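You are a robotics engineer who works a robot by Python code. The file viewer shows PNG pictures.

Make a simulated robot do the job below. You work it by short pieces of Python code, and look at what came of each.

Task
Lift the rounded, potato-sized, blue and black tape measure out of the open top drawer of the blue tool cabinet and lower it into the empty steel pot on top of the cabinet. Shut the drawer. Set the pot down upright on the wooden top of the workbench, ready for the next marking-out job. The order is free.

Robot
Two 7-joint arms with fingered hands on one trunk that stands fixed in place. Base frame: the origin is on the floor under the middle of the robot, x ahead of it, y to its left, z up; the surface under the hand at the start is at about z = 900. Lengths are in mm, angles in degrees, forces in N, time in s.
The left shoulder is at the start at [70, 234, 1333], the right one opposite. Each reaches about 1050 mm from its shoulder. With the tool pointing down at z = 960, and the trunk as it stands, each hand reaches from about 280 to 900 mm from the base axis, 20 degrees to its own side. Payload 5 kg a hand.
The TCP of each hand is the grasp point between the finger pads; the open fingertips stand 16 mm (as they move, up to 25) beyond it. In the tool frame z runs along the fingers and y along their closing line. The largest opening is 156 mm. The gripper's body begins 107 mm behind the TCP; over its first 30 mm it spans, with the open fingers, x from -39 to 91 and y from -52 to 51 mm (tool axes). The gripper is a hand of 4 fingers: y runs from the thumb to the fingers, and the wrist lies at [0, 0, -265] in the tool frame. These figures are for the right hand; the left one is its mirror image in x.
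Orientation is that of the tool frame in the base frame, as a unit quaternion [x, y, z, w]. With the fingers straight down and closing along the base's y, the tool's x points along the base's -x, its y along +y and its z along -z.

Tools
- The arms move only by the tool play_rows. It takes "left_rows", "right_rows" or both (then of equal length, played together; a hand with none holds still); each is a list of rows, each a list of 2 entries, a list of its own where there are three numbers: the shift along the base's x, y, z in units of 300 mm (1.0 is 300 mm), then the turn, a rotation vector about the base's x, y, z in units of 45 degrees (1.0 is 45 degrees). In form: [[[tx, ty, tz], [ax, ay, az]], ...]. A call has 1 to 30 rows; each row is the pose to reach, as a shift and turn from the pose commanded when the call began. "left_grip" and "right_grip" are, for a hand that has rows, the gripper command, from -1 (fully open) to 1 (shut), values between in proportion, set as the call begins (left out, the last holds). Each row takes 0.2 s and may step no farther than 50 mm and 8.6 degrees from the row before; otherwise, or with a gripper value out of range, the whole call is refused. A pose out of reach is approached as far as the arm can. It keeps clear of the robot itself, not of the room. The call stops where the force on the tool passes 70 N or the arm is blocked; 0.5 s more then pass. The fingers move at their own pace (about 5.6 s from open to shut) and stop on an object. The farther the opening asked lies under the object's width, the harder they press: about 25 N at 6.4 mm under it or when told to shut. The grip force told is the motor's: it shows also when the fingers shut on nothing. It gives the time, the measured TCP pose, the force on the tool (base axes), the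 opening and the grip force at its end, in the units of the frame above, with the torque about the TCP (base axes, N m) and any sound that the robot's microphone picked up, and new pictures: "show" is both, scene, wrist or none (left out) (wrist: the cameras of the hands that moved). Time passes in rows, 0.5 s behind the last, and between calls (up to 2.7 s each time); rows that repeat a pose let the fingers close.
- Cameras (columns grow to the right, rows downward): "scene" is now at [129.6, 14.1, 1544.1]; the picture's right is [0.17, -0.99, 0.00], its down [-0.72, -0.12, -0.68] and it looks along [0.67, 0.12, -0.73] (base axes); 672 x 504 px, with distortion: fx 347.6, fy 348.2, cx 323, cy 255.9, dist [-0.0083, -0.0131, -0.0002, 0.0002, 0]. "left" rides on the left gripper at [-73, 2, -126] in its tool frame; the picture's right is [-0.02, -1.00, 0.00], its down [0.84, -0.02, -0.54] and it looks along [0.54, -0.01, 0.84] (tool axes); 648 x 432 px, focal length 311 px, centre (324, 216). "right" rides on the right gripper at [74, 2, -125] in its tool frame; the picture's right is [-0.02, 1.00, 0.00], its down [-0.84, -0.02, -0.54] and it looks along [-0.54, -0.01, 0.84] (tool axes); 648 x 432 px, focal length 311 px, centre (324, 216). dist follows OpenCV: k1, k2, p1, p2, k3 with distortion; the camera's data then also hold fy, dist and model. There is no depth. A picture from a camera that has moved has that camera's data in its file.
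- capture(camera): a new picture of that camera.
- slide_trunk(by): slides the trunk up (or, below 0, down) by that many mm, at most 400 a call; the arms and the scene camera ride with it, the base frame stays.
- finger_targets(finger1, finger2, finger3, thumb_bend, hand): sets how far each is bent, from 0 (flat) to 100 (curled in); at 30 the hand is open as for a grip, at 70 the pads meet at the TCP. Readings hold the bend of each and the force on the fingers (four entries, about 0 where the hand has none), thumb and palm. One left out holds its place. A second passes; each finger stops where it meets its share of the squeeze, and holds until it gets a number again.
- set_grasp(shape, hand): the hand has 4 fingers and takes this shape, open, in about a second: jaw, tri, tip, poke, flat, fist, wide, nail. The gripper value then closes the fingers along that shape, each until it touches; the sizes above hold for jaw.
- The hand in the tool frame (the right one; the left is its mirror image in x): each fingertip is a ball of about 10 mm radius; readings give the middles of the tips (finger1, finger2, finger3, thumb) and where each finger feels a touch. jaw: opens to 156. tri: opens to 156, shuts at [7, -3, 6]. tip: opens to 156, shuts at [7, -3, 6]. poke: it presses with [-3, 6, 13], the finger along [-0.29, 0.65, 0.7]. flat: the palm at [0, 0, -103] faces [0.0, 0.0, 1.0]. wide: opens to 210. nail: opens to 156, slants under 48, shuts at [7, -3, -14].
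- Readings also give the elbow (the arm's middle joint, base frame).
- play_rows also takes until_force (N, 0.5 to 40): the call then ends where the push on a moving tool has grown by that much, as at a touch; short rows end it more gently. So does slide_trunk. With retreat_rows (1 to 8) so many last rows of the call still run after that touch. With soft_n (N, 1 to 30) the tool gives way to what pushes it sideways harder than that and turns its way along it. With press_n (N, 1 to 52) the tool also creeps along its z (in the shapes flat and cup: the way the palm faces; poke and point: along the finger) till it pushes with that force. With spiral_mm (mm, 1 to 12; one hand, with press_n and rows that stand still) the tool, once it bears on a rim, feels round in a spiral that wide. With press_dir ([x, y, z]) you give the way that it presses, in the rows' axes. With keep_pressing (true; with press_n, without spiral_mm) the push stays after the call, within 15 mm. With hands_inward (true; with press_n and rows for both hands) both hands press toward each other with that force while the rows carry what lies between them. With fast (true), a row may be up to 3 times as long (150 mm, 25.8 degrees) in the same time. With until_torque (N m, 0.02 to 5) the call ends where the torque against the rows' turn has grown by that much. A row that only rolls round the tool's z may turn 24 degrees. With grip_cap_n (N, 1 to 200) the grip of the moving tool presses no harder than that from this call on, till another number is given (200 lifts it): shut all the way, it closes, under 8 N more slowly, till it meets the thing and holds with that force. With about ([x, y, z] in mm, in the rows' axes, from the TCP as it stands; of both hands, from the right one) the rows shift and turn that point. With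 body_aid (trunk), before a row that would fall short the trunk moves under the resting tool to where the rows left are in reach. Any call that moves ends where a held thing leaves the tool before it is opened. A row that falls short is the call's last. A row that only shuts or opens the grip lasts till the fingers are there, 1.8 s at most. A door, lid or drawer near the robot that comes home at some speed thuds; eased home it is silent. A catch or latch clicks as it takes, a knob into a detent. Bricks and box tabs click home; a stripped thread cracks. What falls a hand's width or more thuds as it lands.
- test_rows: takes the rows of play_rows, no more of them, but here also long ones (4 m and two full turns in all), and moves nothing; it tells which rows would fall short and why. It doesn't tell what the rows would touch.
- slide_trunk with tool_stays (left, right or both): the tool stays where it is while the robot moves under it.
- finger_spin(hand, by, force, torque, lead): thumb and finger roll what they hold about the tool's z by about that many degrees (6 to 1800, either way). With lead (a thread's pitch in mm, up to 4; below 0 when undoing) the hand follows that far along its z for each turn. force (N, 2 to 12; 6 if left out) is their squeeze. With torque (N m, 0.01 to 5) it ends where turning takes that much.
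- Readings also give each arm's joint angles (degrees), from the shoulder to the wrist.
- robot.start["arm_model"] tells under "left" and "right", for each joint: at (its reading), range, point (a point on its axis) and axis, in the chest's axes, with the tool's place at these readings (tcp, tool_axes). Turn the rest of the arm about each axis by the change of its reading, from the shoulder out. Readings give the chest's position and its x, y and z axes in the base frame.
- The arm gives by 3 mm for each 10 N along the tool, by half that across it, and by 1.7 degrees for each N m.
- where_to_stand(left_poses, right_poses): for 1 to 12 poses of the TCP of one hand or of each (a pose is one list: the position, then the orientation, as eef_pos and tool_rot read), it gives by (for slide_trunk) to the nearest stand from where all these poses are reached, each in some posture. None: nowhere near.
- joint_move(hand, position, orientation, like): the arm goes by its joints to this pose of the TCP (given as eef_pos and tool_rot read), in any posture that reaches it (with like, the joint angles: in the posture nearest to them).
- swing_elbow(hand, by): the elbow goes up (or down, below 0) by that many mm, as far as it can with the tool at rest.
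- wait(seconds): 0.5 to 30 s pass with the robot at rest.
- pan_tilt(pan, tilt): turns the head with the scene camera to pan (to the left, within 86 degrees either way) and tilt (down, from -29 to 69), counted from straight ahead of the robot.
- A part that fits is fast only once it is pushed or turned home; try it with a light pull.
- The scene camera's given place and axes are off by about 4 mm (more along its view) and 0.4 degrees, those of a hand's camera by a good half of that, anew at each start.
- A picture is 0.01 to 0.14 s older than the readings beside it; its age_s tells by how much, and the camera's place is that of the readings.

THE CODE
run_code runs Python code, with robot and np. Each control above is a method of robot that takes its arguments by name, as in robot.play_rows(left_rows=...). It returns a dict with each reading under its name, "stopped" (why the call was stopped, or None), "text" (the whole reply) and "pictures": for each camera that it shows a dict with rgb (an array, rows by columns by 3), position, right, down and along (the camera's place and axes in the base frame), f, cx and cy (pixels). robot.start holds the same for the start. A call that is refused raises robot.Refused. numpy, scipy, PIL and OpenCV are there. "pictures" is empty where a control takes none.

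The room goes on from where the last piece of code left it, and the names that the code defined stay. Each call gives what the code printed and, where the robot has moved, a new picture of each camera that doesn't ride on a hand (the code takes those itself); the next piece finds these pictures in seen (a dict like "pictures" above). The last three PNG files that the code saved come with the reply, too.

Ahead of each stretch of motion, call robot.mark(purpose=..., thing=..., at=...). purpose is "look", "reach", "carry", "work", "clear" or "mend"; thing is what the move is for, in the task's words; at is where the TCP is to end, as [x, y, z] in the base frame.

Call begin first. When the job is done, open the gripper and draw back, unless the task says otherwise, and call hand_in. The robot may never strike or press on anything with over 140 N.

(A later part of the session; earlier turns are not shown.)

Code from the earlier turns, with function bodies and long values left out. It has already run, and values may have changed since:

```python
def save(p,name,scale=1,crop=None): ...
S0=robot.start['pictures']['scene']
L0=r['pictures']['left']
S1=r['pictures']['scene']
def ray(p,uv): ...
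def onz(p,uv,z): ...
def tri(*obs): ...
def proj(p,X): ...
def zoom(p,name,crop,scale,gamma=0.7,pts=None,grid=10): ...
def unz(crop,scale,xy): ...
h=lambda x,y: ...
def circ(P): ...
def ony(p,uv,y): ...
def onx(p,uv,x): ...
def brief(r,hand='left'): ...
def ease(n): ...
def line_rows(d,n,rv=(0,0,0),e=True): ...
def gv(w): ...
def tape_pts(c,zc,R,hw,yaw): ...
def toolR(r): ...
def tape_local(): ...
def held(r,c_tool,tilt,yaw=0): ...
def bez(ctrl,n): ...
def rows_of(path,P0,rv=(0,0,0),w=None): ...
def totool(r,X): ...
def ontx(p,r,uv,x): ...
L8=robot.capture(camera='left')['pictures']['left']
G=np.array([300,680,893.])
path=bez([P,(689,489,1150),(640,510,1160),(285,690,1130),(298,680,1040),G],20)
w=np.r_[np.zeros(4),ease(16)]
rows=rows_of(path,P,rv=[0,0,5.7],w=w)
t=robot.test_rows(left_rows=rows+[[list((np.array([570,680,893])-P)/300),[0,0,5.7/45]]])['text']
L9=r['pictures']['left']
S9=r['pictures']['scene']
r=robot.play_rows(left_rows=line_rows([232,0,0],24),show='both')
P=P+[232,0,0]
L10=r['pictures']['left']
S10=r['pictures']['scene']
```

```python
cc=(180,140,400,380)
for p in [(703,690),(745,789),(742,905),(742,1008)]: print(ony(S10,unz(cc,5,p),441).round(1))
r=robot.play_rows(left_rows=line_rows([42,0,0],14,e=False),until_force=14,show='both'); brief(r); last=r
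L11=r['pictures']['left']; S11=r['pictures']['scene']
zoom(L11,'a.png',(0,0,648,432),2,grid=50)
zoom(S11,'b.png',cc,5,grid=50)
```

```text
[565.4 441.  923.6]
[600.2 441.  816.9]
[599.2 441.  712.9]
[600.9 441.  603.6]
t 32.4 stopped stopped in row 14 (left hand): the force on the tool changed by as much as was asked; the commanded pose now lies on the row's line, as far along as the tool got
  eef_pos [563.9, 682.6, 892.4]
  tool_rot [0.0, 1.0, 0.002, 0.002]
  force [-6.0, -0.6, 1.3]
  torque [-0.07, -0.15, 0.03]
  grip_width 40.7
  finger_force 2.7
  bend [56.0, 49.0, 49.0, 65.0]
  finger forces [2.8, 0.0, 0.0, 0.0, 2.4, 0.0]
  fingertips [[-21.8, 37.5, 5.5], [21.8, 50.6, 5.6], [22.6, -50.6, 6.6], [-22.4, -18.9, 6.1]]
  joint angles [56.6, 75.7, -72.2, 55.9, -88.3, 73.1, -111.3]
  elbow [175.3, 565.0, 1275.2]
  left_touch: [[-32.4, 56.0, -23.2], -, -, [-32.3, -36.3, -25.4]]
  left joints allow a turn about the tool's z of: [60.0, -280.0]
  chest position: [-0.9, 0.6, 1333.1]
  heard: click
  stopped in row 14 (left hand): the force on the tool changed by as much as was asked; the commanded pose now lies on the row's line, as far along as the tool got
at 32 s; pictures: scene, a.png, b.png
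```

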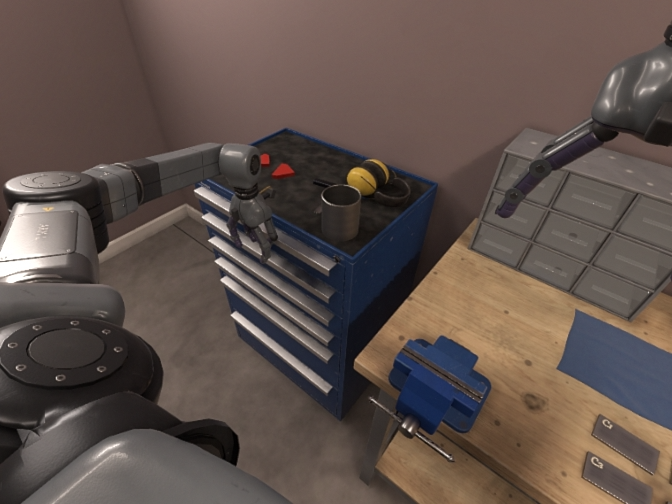

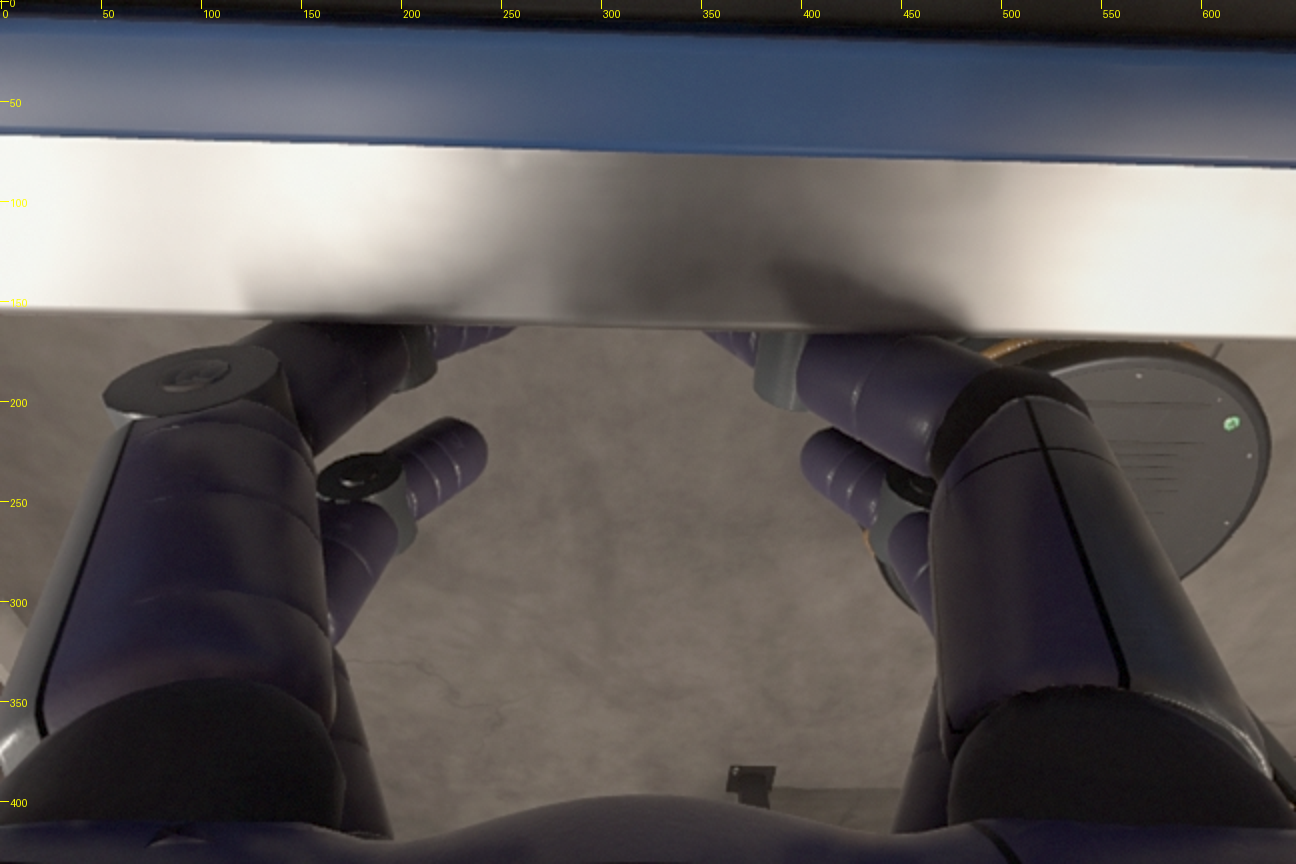

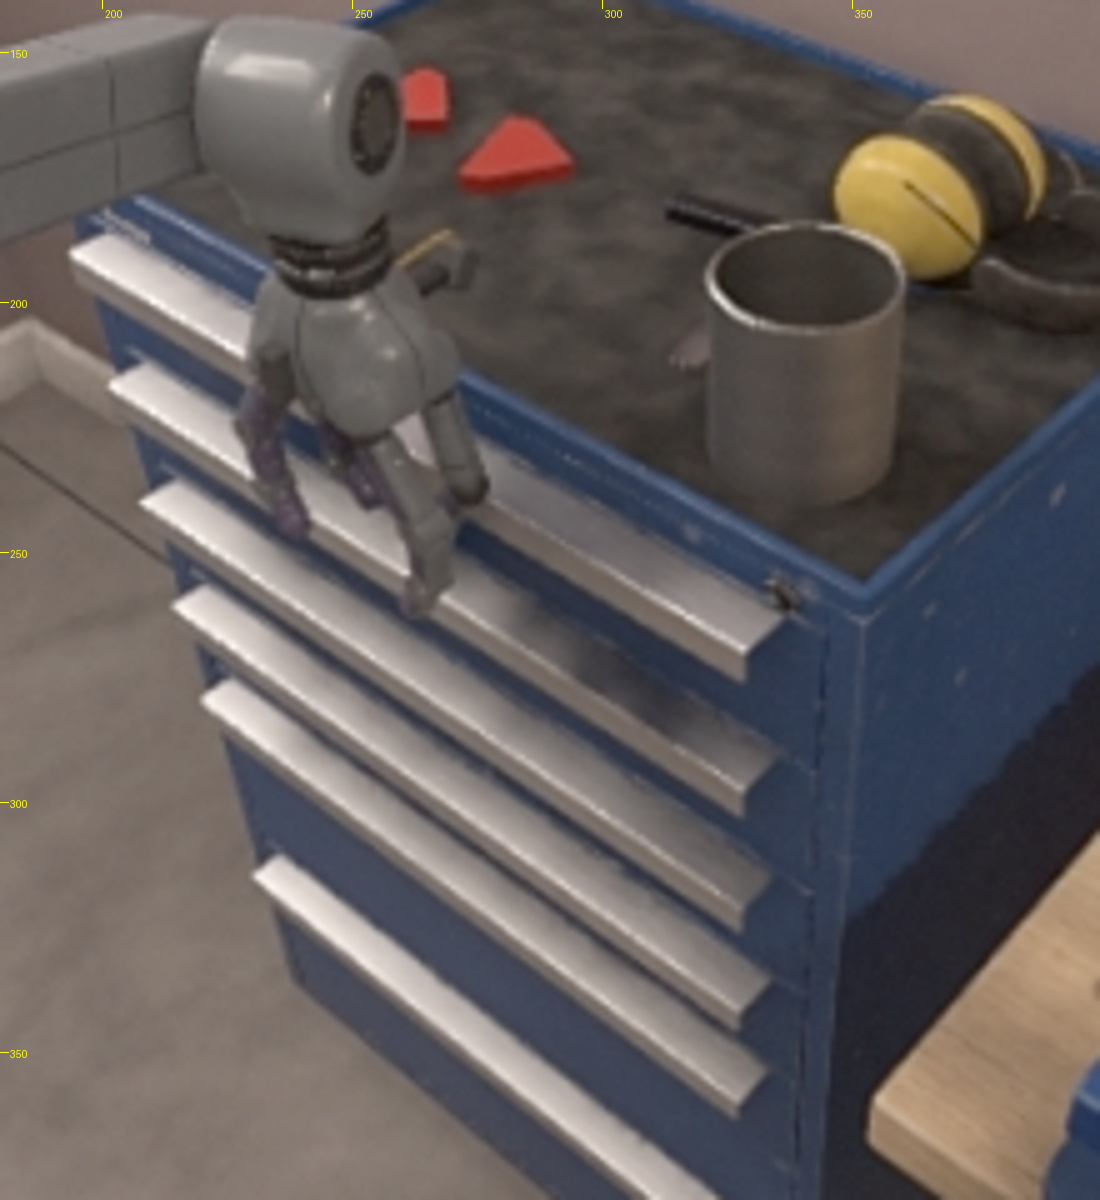

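```python
print('top handle',ony(S11,unz(cc,5,(746,655)),441).round(1), ony(S11,unz(cc,5,(745,791)),441).round(1))
rim8=[h(*p) for p in [(360,255),(371,190),(405,130),(455,87),(515,60),(578,51),(642,60),(702,90),(757,138),(795,200),(812,268),(745,430),(690,465),(640,481),(590,484),(530,474),(465,443),(420,405)]]
print(circ(np.array([onz(L8,p,1067) for p in rim8])))
for n,p in [('org L',(612,402)),('org R',(882,430)),('paper',(806,443)),('paper',(807,547)),('vise',(720,620)),('vise',(575,597)),('edge',(478,692)),('edge',(600,360))]: print(n,onz(S0,h(*p),897).round())
P=np.array([565.,681,893]); G=np.array([712.5,498.5,1105])
path=bez([P,(505,681,900),(515,670,1120),(600,590,1170),(700,505,1150),G],19)
print(path.round(), np.linalg.norm(np.diff(path,axis=0),axis=1).max())
rows=rows_of(path,P)
t=robot.test_rows(left_rows=rows+[[list((np.array(g)-P)/300),[0,0,0]] for g in [(712,498,1038),(712,498,1085),(712,330,1085),(712,120,1020),(712,120,970)]])['text']; print(t)
```

```text
top handle [599.5 441.  922.6] [600.6 441.  815.6]
(array([712.4, 499.5]), np.float64(48.2), 0.18)
org L [940. 207. 897.]
org R [ 943. -188.  897.]
paper [896. -80. 897.]
paper [703. -85. 897.]
vise [579.   9. 897.]
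vise [582. 176. 897.]
edge [448. 245. 897.]
edge [1043.  248.  897.]
[[ 562.  681.  894.]
 [ 554.  681.  898.]
 [ 545.  680.  909.]
 [ 538.  678.  927.]
 [ 533.  674.  951.]
 [ 533.  668.  979.]
 [ 537.  660. 1010.]
 [ 545.  649. 1041.]
 [ 558.  634. 1071.]
 [ 576.  617. 1098.]
 [ 597.  596. 1118.]
 [ 621.  575. 1131.]
 [ 644.  554. 1137.]
 [ 666.  536. 1137.]
 [ 685.  520. 1132.]
 [ 699.  509. 1124.]
 [ 708.  502. 1115.]
 [ 712.  499. 1108.]
 [ 712.  498. 1105.]] 36.3397154463262
every row is in reach
left fingertips at the last pose, as now bent (base frame): [[737.0, 156.0, 964.0], [693.0, 170.0, 964.0], [693.0, 68.0, 964.0], [737.0, 100.0, 964.0]]
at 32 s; pictures: scene
```

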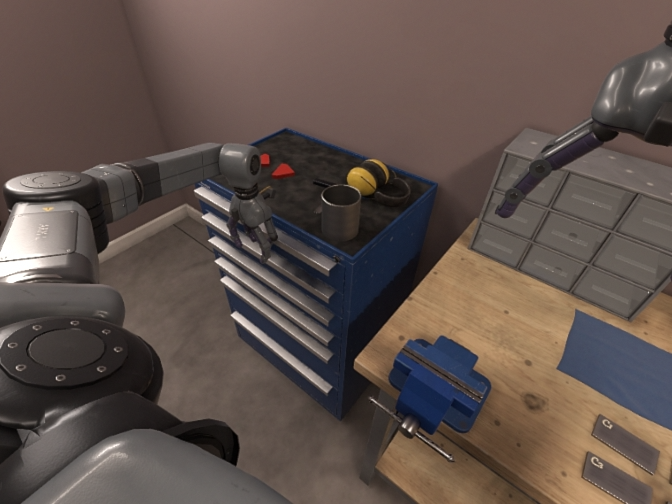

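```python
P=np.array([568.,680,893]); G=np.array([712.5,500,1105])
path=bez([P,(515,680,900),(520,670,1120),(600,590,1170),(700,505,1150),G],19)
robot.mark(purpose="reach", thing="steel pot", at=[712.5,500,1038])
r=robot.play_rows(left_rows=rows_of(path,P),left_grip=gv(120),show='both'); brief(r); last=r; P=G
L12=r['pictures']['left']; S12=r['pictures']['scene']
a=np.linspace(0,2*np.pi,50)
ring=lambda c,z,R=48.1: np.c_[c[0]+R*np.cos(a),c[1]+R*np.sin(a),np.full_like(a,z)]
zoom(L12,'a.png',(0,0,648,432),2,grid=50,pts=ring((712.5,500),1067))
zoom(S12,'b.png',(180,100,400,340),5,grid=50)
```

```text
t 36.6 stopped None
  eef_pos [712.9, 501.0, 1105.2]
  tool_rot [0.0, 1.0, 0.001, 0.0]
  force [0.7, 0.7, -0.3]
  torque [-0.02, 0.0, 0.0]
  grip_width 120.5
  finger_force 0.0
  bend [39.0, 39.0, 39.0, 39.0]
  finger forces [0.1, 0.1, 0.0, 0.0, 0.1, 0.0]
  fingertips [[-21.6, 69.7, 5.6], [21.5, 70.4, 5.5], [21.4, -68.9, 6.2], [-21.9, -70.0, 6.1]]
  joint angles [78.7, 55.1, -62.9, 53.7, -106.0, 100.3, -94.4]
  elbow [293.3, 502.8, 1302.1]
  left joints allow a turn about the tool's z of: [70.0, -270.0]
  chest position: [0.1, -1.0, 1332.9]
at 37 s; pictures: scene, a.png, b.png
```

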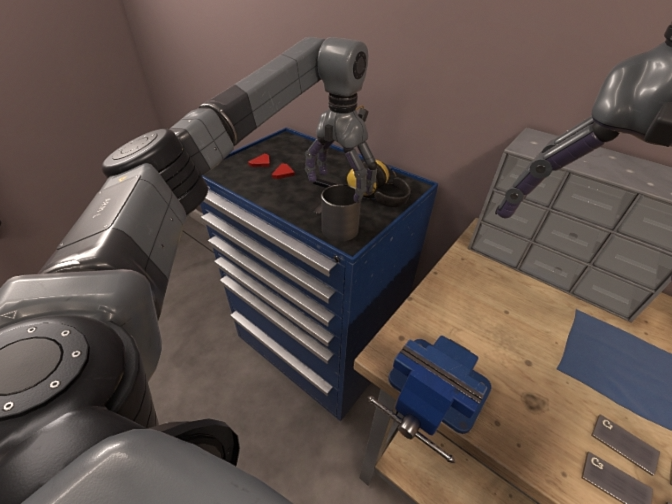

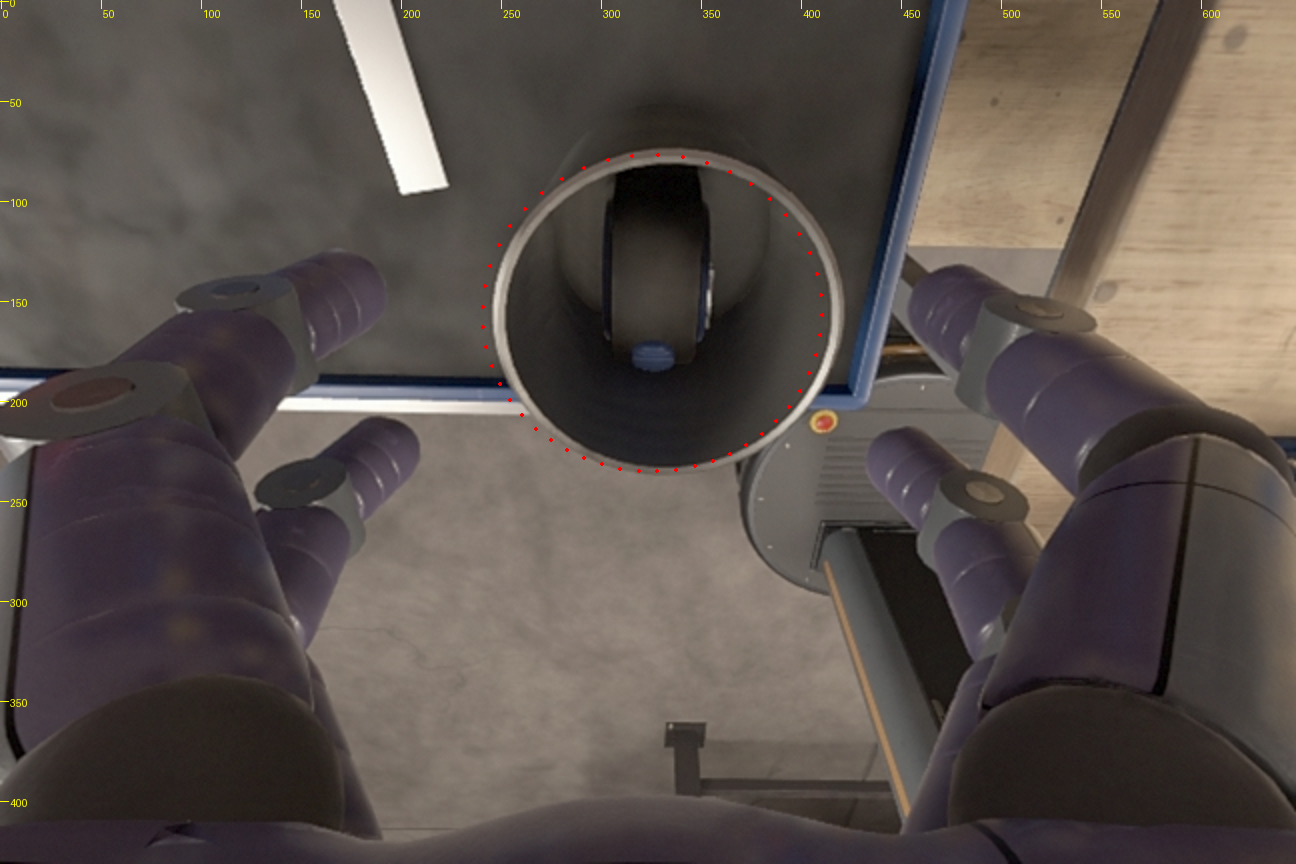

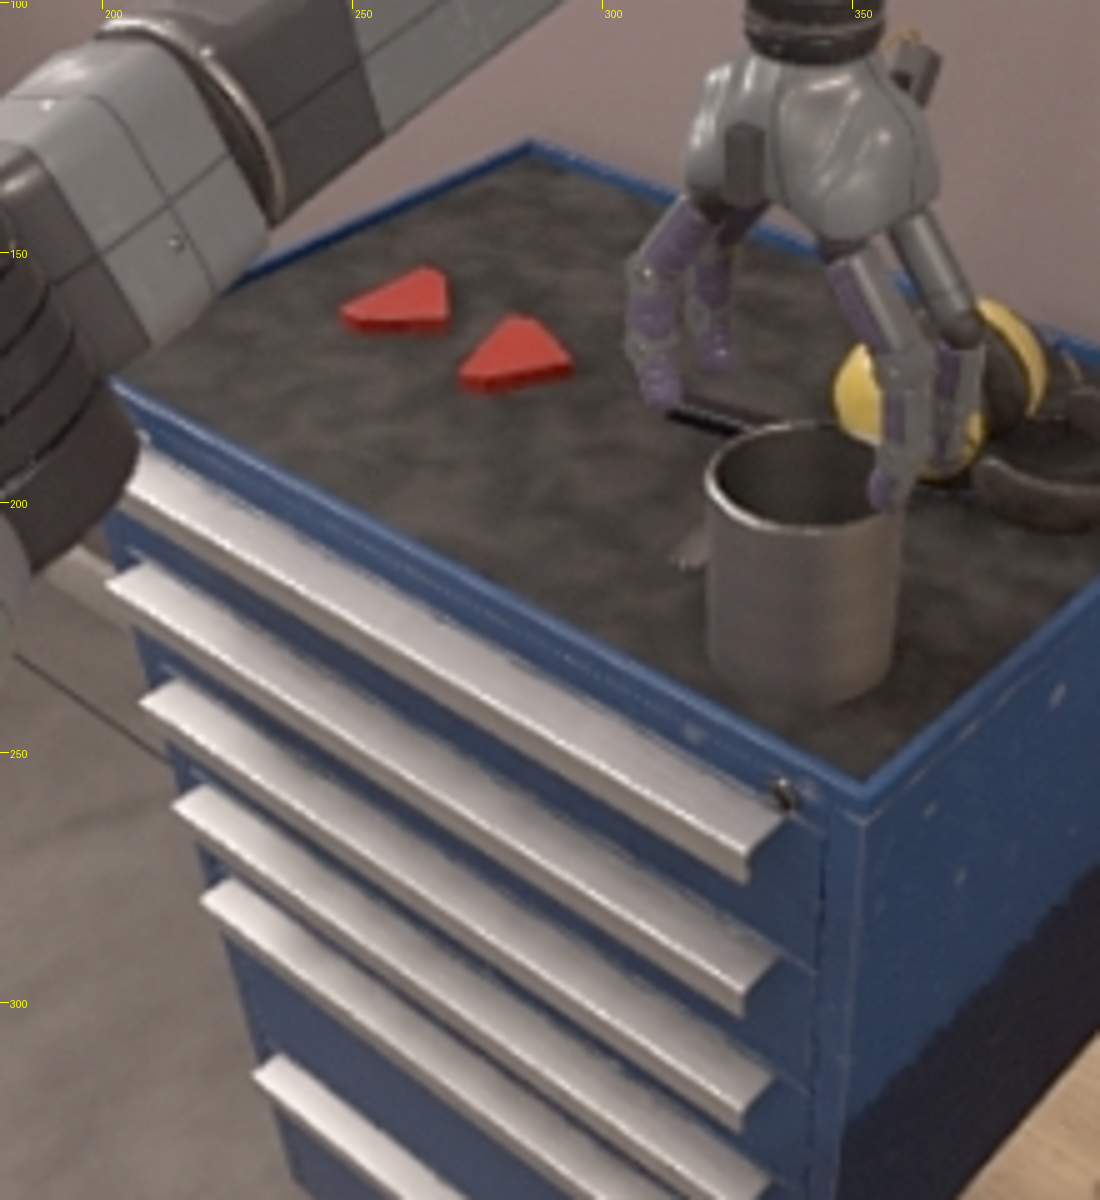

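```python
G=np.array([712.5,494.5,1034])
robot.mark(purpose="reach", thing="steel pot", at=list(map(float,G)))
path=bez([P,(712.5,494.5,1090),(712.5,494.5,1075),G],6)
r=robot.play_rows(left_rows=rows_of(path,P)); brief(r); P=G
if r['stopped'] is None and max(r['left_finger forces'])<1:
    r=robot.play_rows(left_rows=[[[0,0,0],[0,0,0]]],left_grip=1.0,show='both'); brief(r); last=r
    L13=r['pictures']['left']; S13=r['pictures']['scene']
    zoom(L13,'a.png',(0,0,648,432),2,grid=50)
    zoom(S13,'b.png',(280,120,400,260),7,grid=50)
```

```text
t 38.3 stopped None
  eef_pos [712.0, 493.4, 1034.1]
  tool_rot [0.0, 1.0, 0.001, 0.0]
  force [-0.5, 0.2, -0.8]
  torque [0.01, 0.01, 0.01]
  grip_width 120.5
  finger_force 0.0
  bend [39.0, 39.0, 39.0, 39.0]
  finger forces [0.1, 0.0, 0.0, 0.0, 0.1, 0.0]
  fingertips [[-21.6, 69.7, 5.6], [21.5, 70.4, 5.5], [21.4, -68.9, 6.2], [-21.9, -70.0, 6.1]]
  joint angles [72.4, 55.5, -63.7, 55.1, -104.8, 93.7, -93.2]
  elbow [288.2, 509.8, 1280.7]
  left joints allow a turn about the tool's z of: [80.0, -260.0]
  chest position: [-0.0, -1.1, 1332.9]
t 40.6 stopped None
  eef_pos [712.3, 493.4, 1033.8]
  tool_rot [0.0, 1.0, 0.0, 0.001]
  force [-0.8, 0.0, 0.0]
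  torque [0.01, -0.02, 0.0]
  grip_width 81.9
  finger_force 25.2
  bend [48.0, 49.0, 50.0, 49.0]
  finger forces [21.6, 21.6, 19.4, 0.1, 22.8, 0.0]
  fingertips [[-21.6, 53.2, 6.4], [22.1, 50.9, 6.2], [22.2, -49.3, 5.6], [-23.1, -51.1, 5.9]]
  joint angles [72.3, 55.6, -63.7, 55.1, -104.7, 93.6, -93.3]
  elbow [288.2, 509.8, 1280.7]
  left_mean force: [0.02, -0.03, 0.03]
  left_touch: [[-18.9, 47.1, 6.0], [20.3, 44.3, 5.9], [20.0, -44.6, 6.1], [-21.2, -45.2, 6.2]]
  right_mean force: [-0.31, 0.07, 0.14]
  left joints allow a turn about the tool's z of: [80.0, -260.0]
  chest position: [0.4, -1.0, 1332.9]
at 41 s; pictures: scene, a.png, b.png
```

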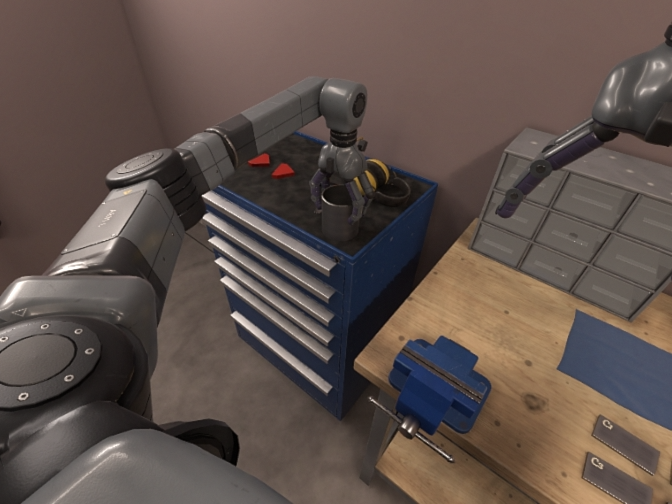

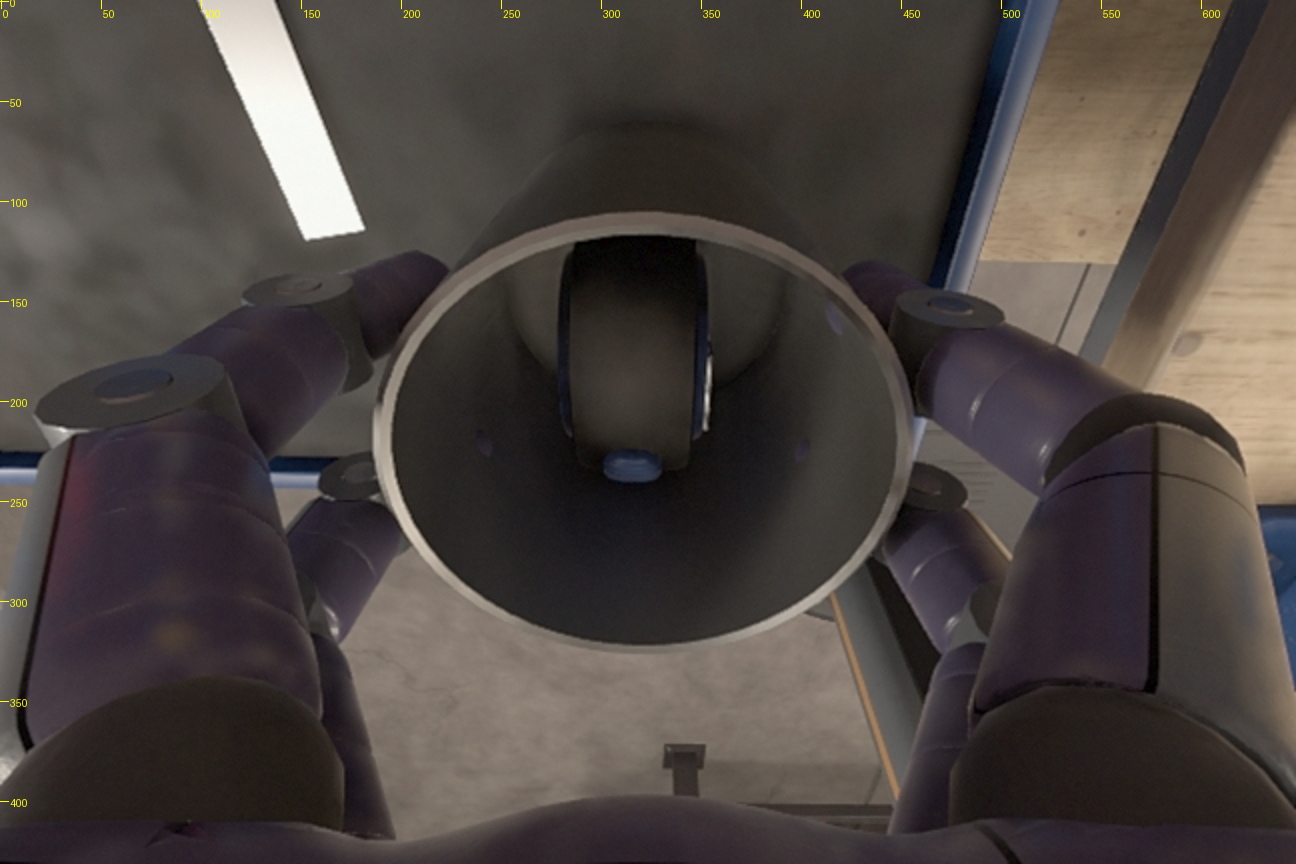

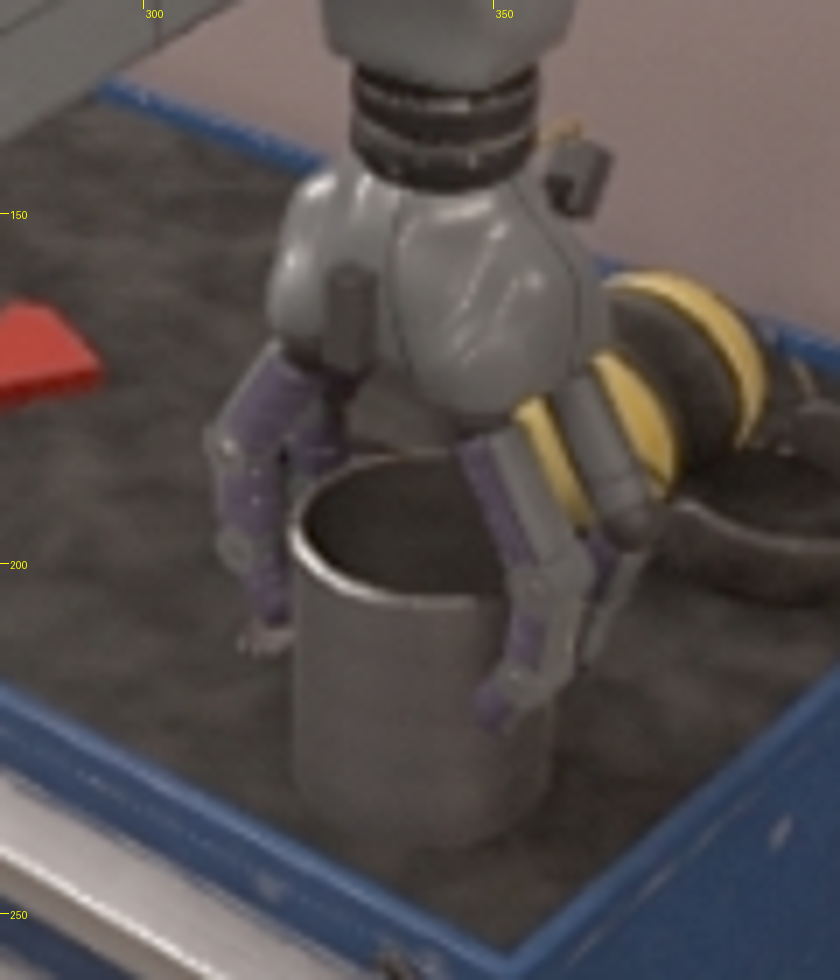

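```python
G=np.array([735,110,992.])
path=bez([P,(712.5,494.5,1135),(715,440,1090),(735,130,1100),(735,110,1070),G],20)
print(path.round(), np.linalg.norm(np.diff(path,axis=0),axis=1).max())
rows=rows_of(path,P)
t=robot.test_rows(left_rows=rows+[[list((np.array([735,110,965])-P)/300),[0,0,0]]])['text']; print(t)
if t.startswith('every row'):
    robot.mark(purpose="carry", thing="steel pot", at=[735,110,972])
    r=robot.play_rows(left_rows=rows,show='both'); brief(r); last=r; P=G
    print(r['right_eef_pos'],r['right_force'])
    L14=r['pictures']['left']; S14=r['pictures']['scene']
    zoom(L14,'a.png',(0,0,648,432),2,grid=50)
    zoom(S14,'b.png',(400,140,660,400),4,grid=50)
```

```text
[[ 713.  494. 1037.]
 [ 713.  494. 1046.]
 [ 713.  492. 1060.]
 [ 713.  484. 1077.]
 [ 714.  464. 1090.]
 [ 716.  436. 1096.]
 [ 718.  404. 1098.]
 [ 720.  370. 1098.]
 [ 722.  334. 1096.]
 [ 724.  297. 1093.]
 [ 726.  260. 1089.]
 [ 729.  224. 1083.]
 [ 731.  191. 1076.]
 [ 732.  160. 1066.]
 [ 734.  135. 1053.]
 [ 735.  119. 1036.]
 [ 735.  112. 1018.]
 [ 735.  110. 1004.]
 [ 735.  110.  995.]
 [ 735.  110.  992.]] 37.15368149943732
every row is in reach
left fingertips at the last pose, as now bent (base frame): [[757.0, 163.0, 959.0], [713.0, 160.0, 959.0], [713.0, 60.0, 959.0], [758.0, 59.0, 959.0]]
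t 45.1 stopped None
  eef_pos [734.9, 109.7, 991.7]
  tool_rot [0.0, 1.0, 0.001, 0.0]
  force [0.3, -0.1, -3.7]
  torque [-0.01, -0.01, 0.01]
  grip_width 81.8
  finger_force 25.3
  bend [48.0, 49.0, 50.0, 49.0]
  finger forces [21.5, 22.2, 20.2, 0.0, 22.7, 0.0]
  fingertips [[-21.6, 53.2, 6.4], [22.1, 50.9, 6.2], [22.2, -49.3, 5.6], [-23.1, -51.1, 5.9]]
  joint angles [73.0, 25.3, -69.7, 59.1, -109.8, 92.8, -59.4]
  elbow [392.2, 353.9, 1247.4]
  left_touch: [[-19.3, 47.7, 5.9], [19.9, 44.2, 5.5], [18.8, -44.3, 6.0], [-20.7, -44.5, 6.0]]
  left joints allow a turn about the tool's z of: [110.0, -250.0]
  chest position: [0.6, -1.1, 1332.9]
[534.4, 15.5, 1318.5] [-0.1, 0.0, 0.1]
at 45 s; pictures: scene, a.png, b.png
```

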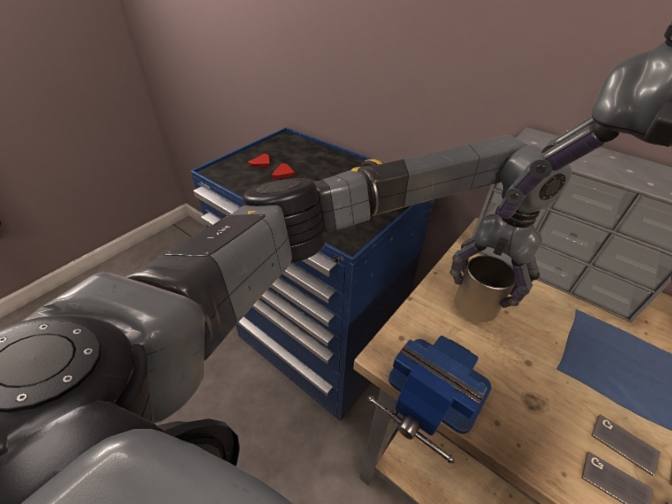

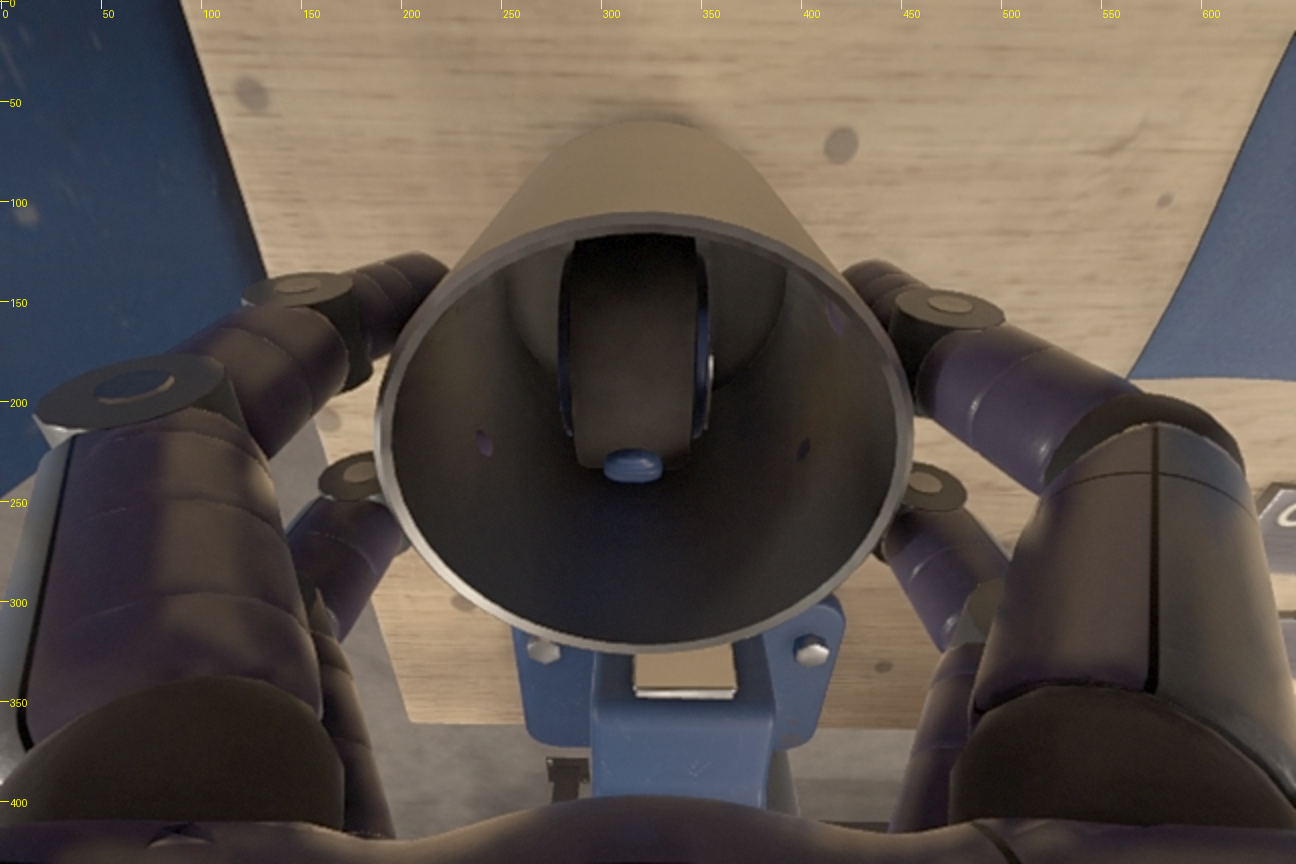

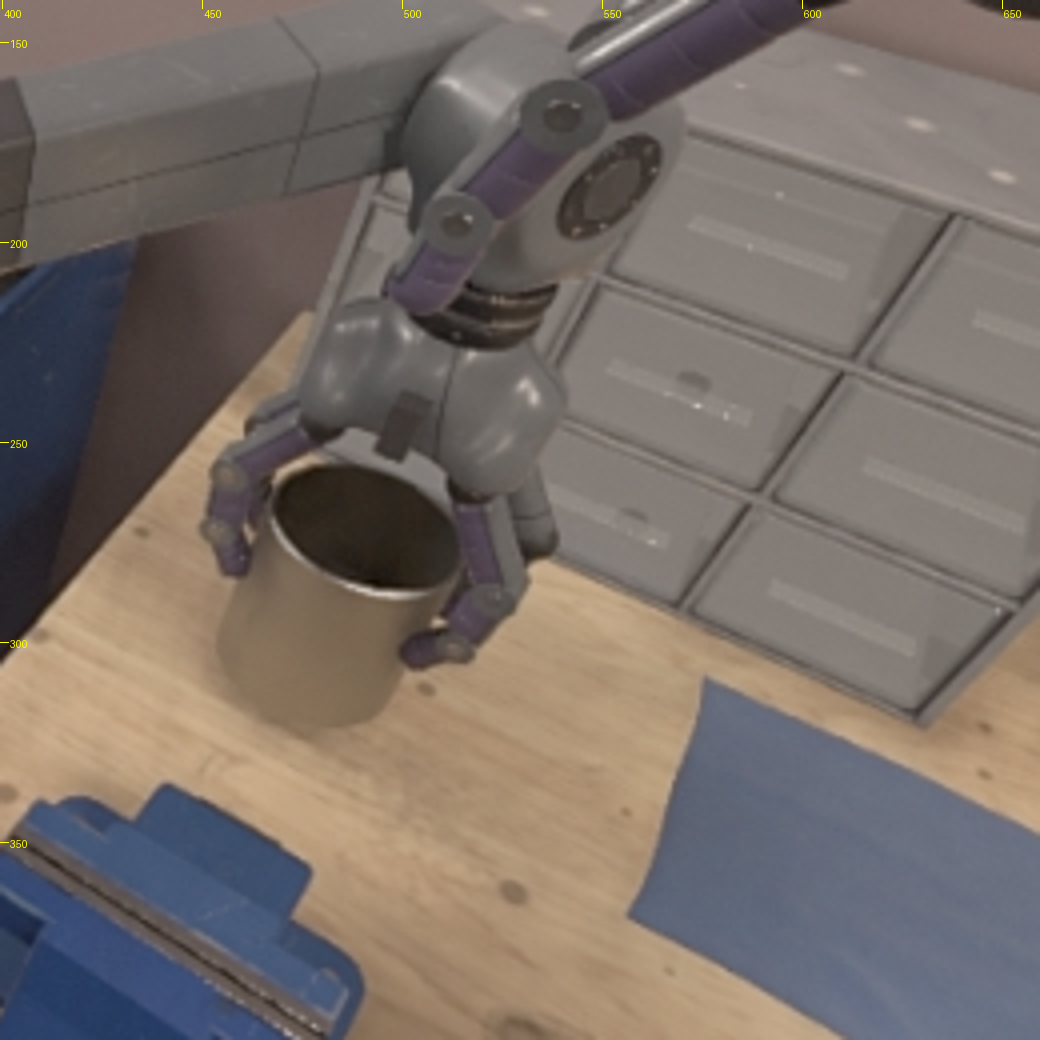

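```python
zs=[-4,-8,-11,-13.5]+list(np.arange(-15,-31,-1.5))
r=robot.play_rows(left_rows=[[[0,0,float(z)/300],[0,0,0]] for z in zs],until_force=4,show='both'); brief(r); last=r
L15=r['pictures']['left']; S15=r['pictures']['scene']
zoom(L15,'a.png',(0,0,648,432),2,grid=50)
zoom(S15,'b.png',(420,220,560,360),7,grid=50)
```

```text
t 47.6 stopped stopped in row 10 (left hand): the force on the tool changed by as much as was asked; the commanded pose now lies on the row's line, as far along as the tool got
  eef_pos [735.3, 110.9, 973.1]
  tool_rot [0.0, 1.0, 0.0, 0.001]
  force [0.2, -0.3, -1.8]
  torque [-0.08, -0.03, 0.02]
  grip_width 81.8
  finger_force 25.1
  bend [48.0, 49.0, 50.0, 49.0]
  finger forces [22.4, 22.1, 20.6, 0.0, 23.5, 0.0]
  fingertips [[-21.6, 53.2, 6.4], [22.1, 50.9, 6.2], [22.2, -49.3, 5.6], [-23.1, -51.1, 5.9]]
  joint angles [71.8, 25.2, -70.2, 58.5, -110.1, 91.1, -59.8]
  elbow [387.8, 354.7, 1241.6]
  left_touch: [[-19.3, 47.2, 6.6], [20.4, 44.6, 5.7], [18.9, -44.1, 6.7], [-20.9, -45.1, 6.6]]
  left joints allow a turn about the tool's z of: [110.0, -250.0]
  chest position: [0.4, -1.2, 1332.9]
  stopped in row 10 (left hand): the force on the tool changed by as much as was asked; the commanded pose now lies on the row's line, as far along as the tool got
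at 48 s; pictures: scene, a.png, b.png
```

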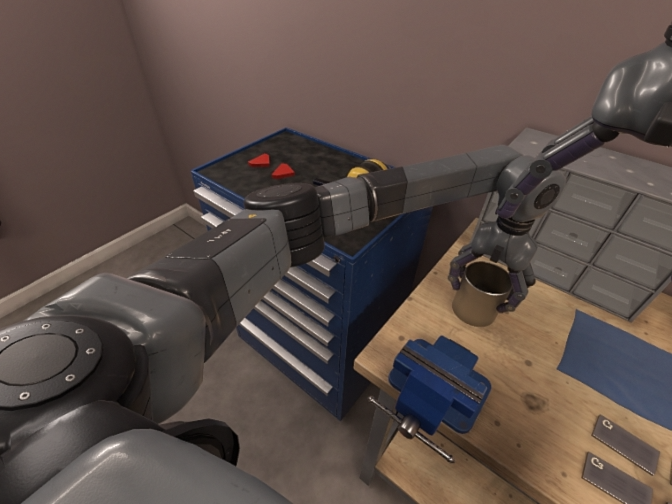

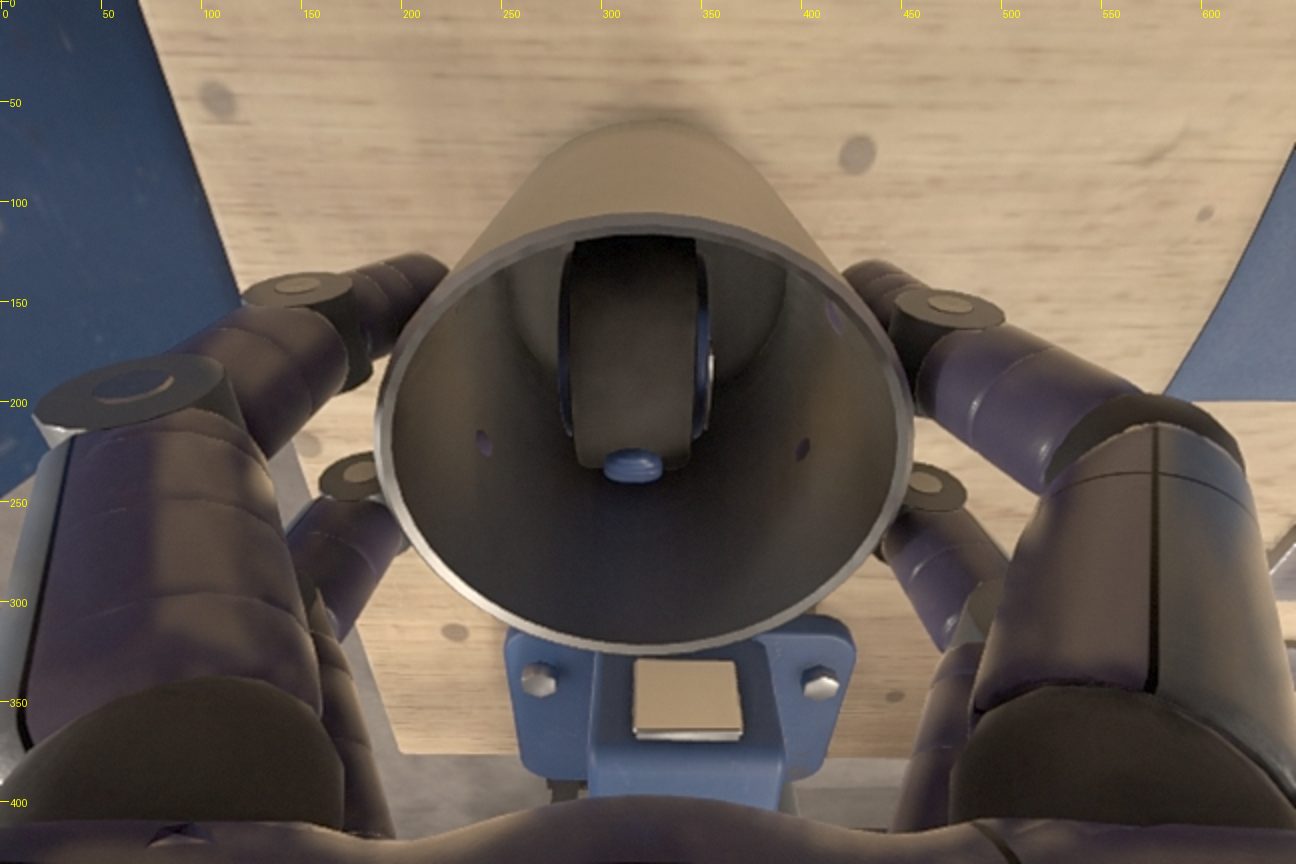

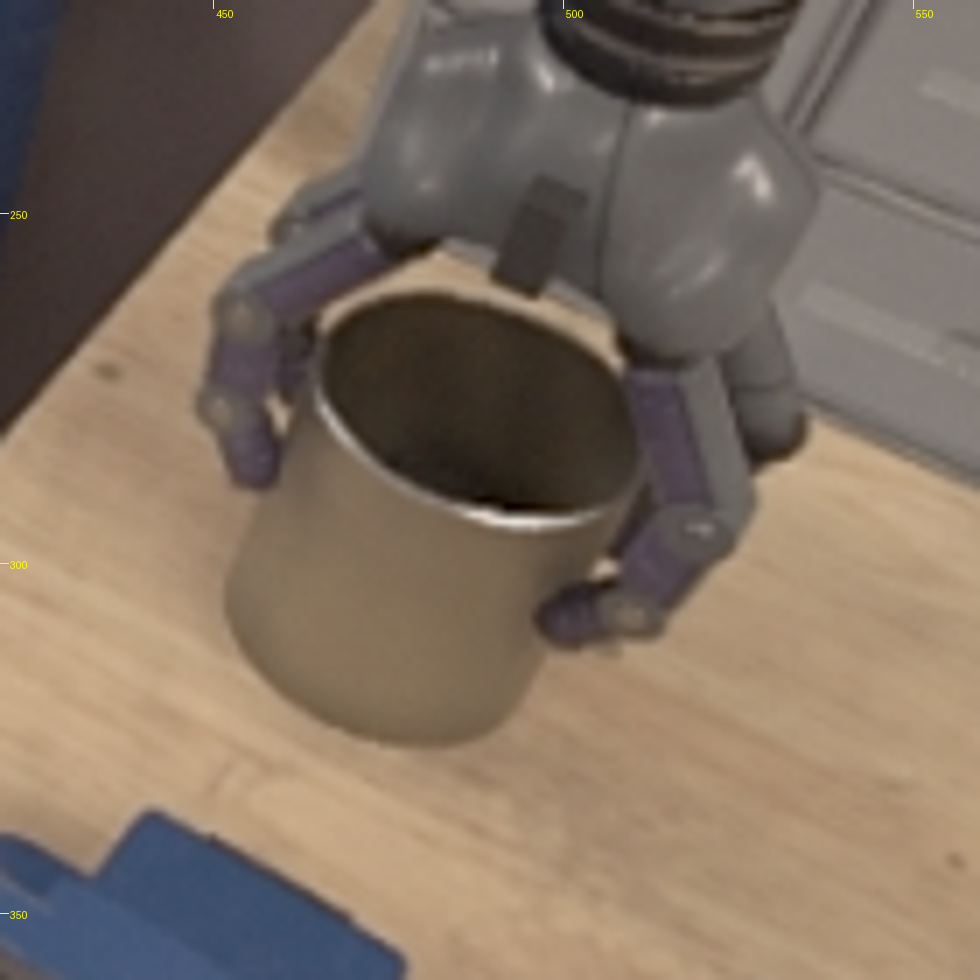

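```python
P=np.array([735,110,973.]); G=np.array([660,270,1110.])
robot.mark(purpose="clear", thing="steel pot", at=list(map(float,G)))
path=bez([P,(735,110,1080),(735,120,1110),G],13); print(path.round())
rows=rows_of(path,P)
t=robot.test_rows(left_rows=rows)['text']; print(t)
r=robot.play_rows(left_rows=[[[0,0,0],[0,0,0]]],left_grip=gv(118)); brief(r)
if t.startswith('every row') and r['left_grip_width']>105 and max(r['left_finger forces'])<1:
    r=robot.play_rows(left_rows=rows,left_grip=-1.0,show='both'); brief(r); last=r
    L16=r['pictures']['left']; S16=r['pictures']['scene']
    R16=robot.capture(camera='right')['pictures']['right']
    zoom(L16,'a.png',(0,0,648,432),2,grid=50)
    save(S16,'b.png',2)
    zoom(R16,'c.png',(0,0,648,432),2,grid=50)
```

```text
[[ 735.  110.  977.]
 [ 735.  110.  989.]
 [ 735.  111. 1007.]
 [ 734.  113. 1032.]
 [ 732.  119. 1060.]
 [ 724.  137. 1085.]
 [ 712.  164. 1099.]
 [ 699.  192. 1105.]
 [ 686.  217. 1108.]
 [ 675.  239. 1110.]
 [ 667.  256. 1110.]
 [ 662.  266. 1110.]
 [ 660.  270. 1110.]]
every row is in reach
left fingertips at the last pose, as now bent (base frame): [[682.0, 323.0, 1104.0], [638.0, 320.0, 1104.0], [638.0, 220.0, 1104.0], [683.0, 219.0, 1104.0]]
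t 49.1 stopped None
  eef_pos [734.5, 109.8, 973.0]
  tool_rot [0.0, 1.0, 0.001, 0.0]
  force [0.9, 0.0, 0.5]
  torque [-0.01, -0.03, -0.05]
  grip_width 116.1
  finger_force 0.1
  bend [39.0, 40.0, 40.0, 40.0]
  finger forces [0.1, 0.0, 0.0, 0.1, 0.1, 0.1]
  fingertips [[-21.2, 68.9, 7.0], [22.2, 67.9, 6.3], [22.0, -68.4, 6.1], [-22.1, -69.7, 6.4]]
  joint angles [71.8, 25.1, -70.2, 58.5, -110.2, 91.2, -59.7]
  elbow [387.8, 354.7, 1241.6]
  left_mean force: [0.29, 0.05, 0.15]
  right_mean force: [-0.17, -0.26, -0.12]
  left joints allow a turn about the tool's z of: [110.0, -250.0]
  chest position: [0.2, -1.2, 1332.9]
t 52.2 stopped None
  eef_pos [660.2, 269.3, 1111.6]
  tool_rot [0.0, 1.0, 0.001, 0.001]
  force [0.5, -0.5, 0.1]
  torque [0.0, -0.02, 0.0]
  grip_width 155.1
  finger_force 0.0
  bend [30.0, 30.0, 30.0, 30.0]
  finger forces [0.0, 0.0, 0.0, 0.0, 0.1, 0.0]
  fingertips [[-22.0, 86.6, 7.1], [22.6, 88.3, 5.6], [22.4, -88.1, 5.2], [-22.5, -86.6, 5.6]]
  joint angles [75.8, 51.3, -64.3, 81.7, -101.2, 102.9, -62.9]
  elbow [309.4, 487.9, 1287.4]
  left joints allow a turn about the tool's z of: [110.0, -240.0]
  chest position: [0.2, -1.3, 1332.9]
at 52 s; pictures: scene, a.png, b.png, c.png
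```

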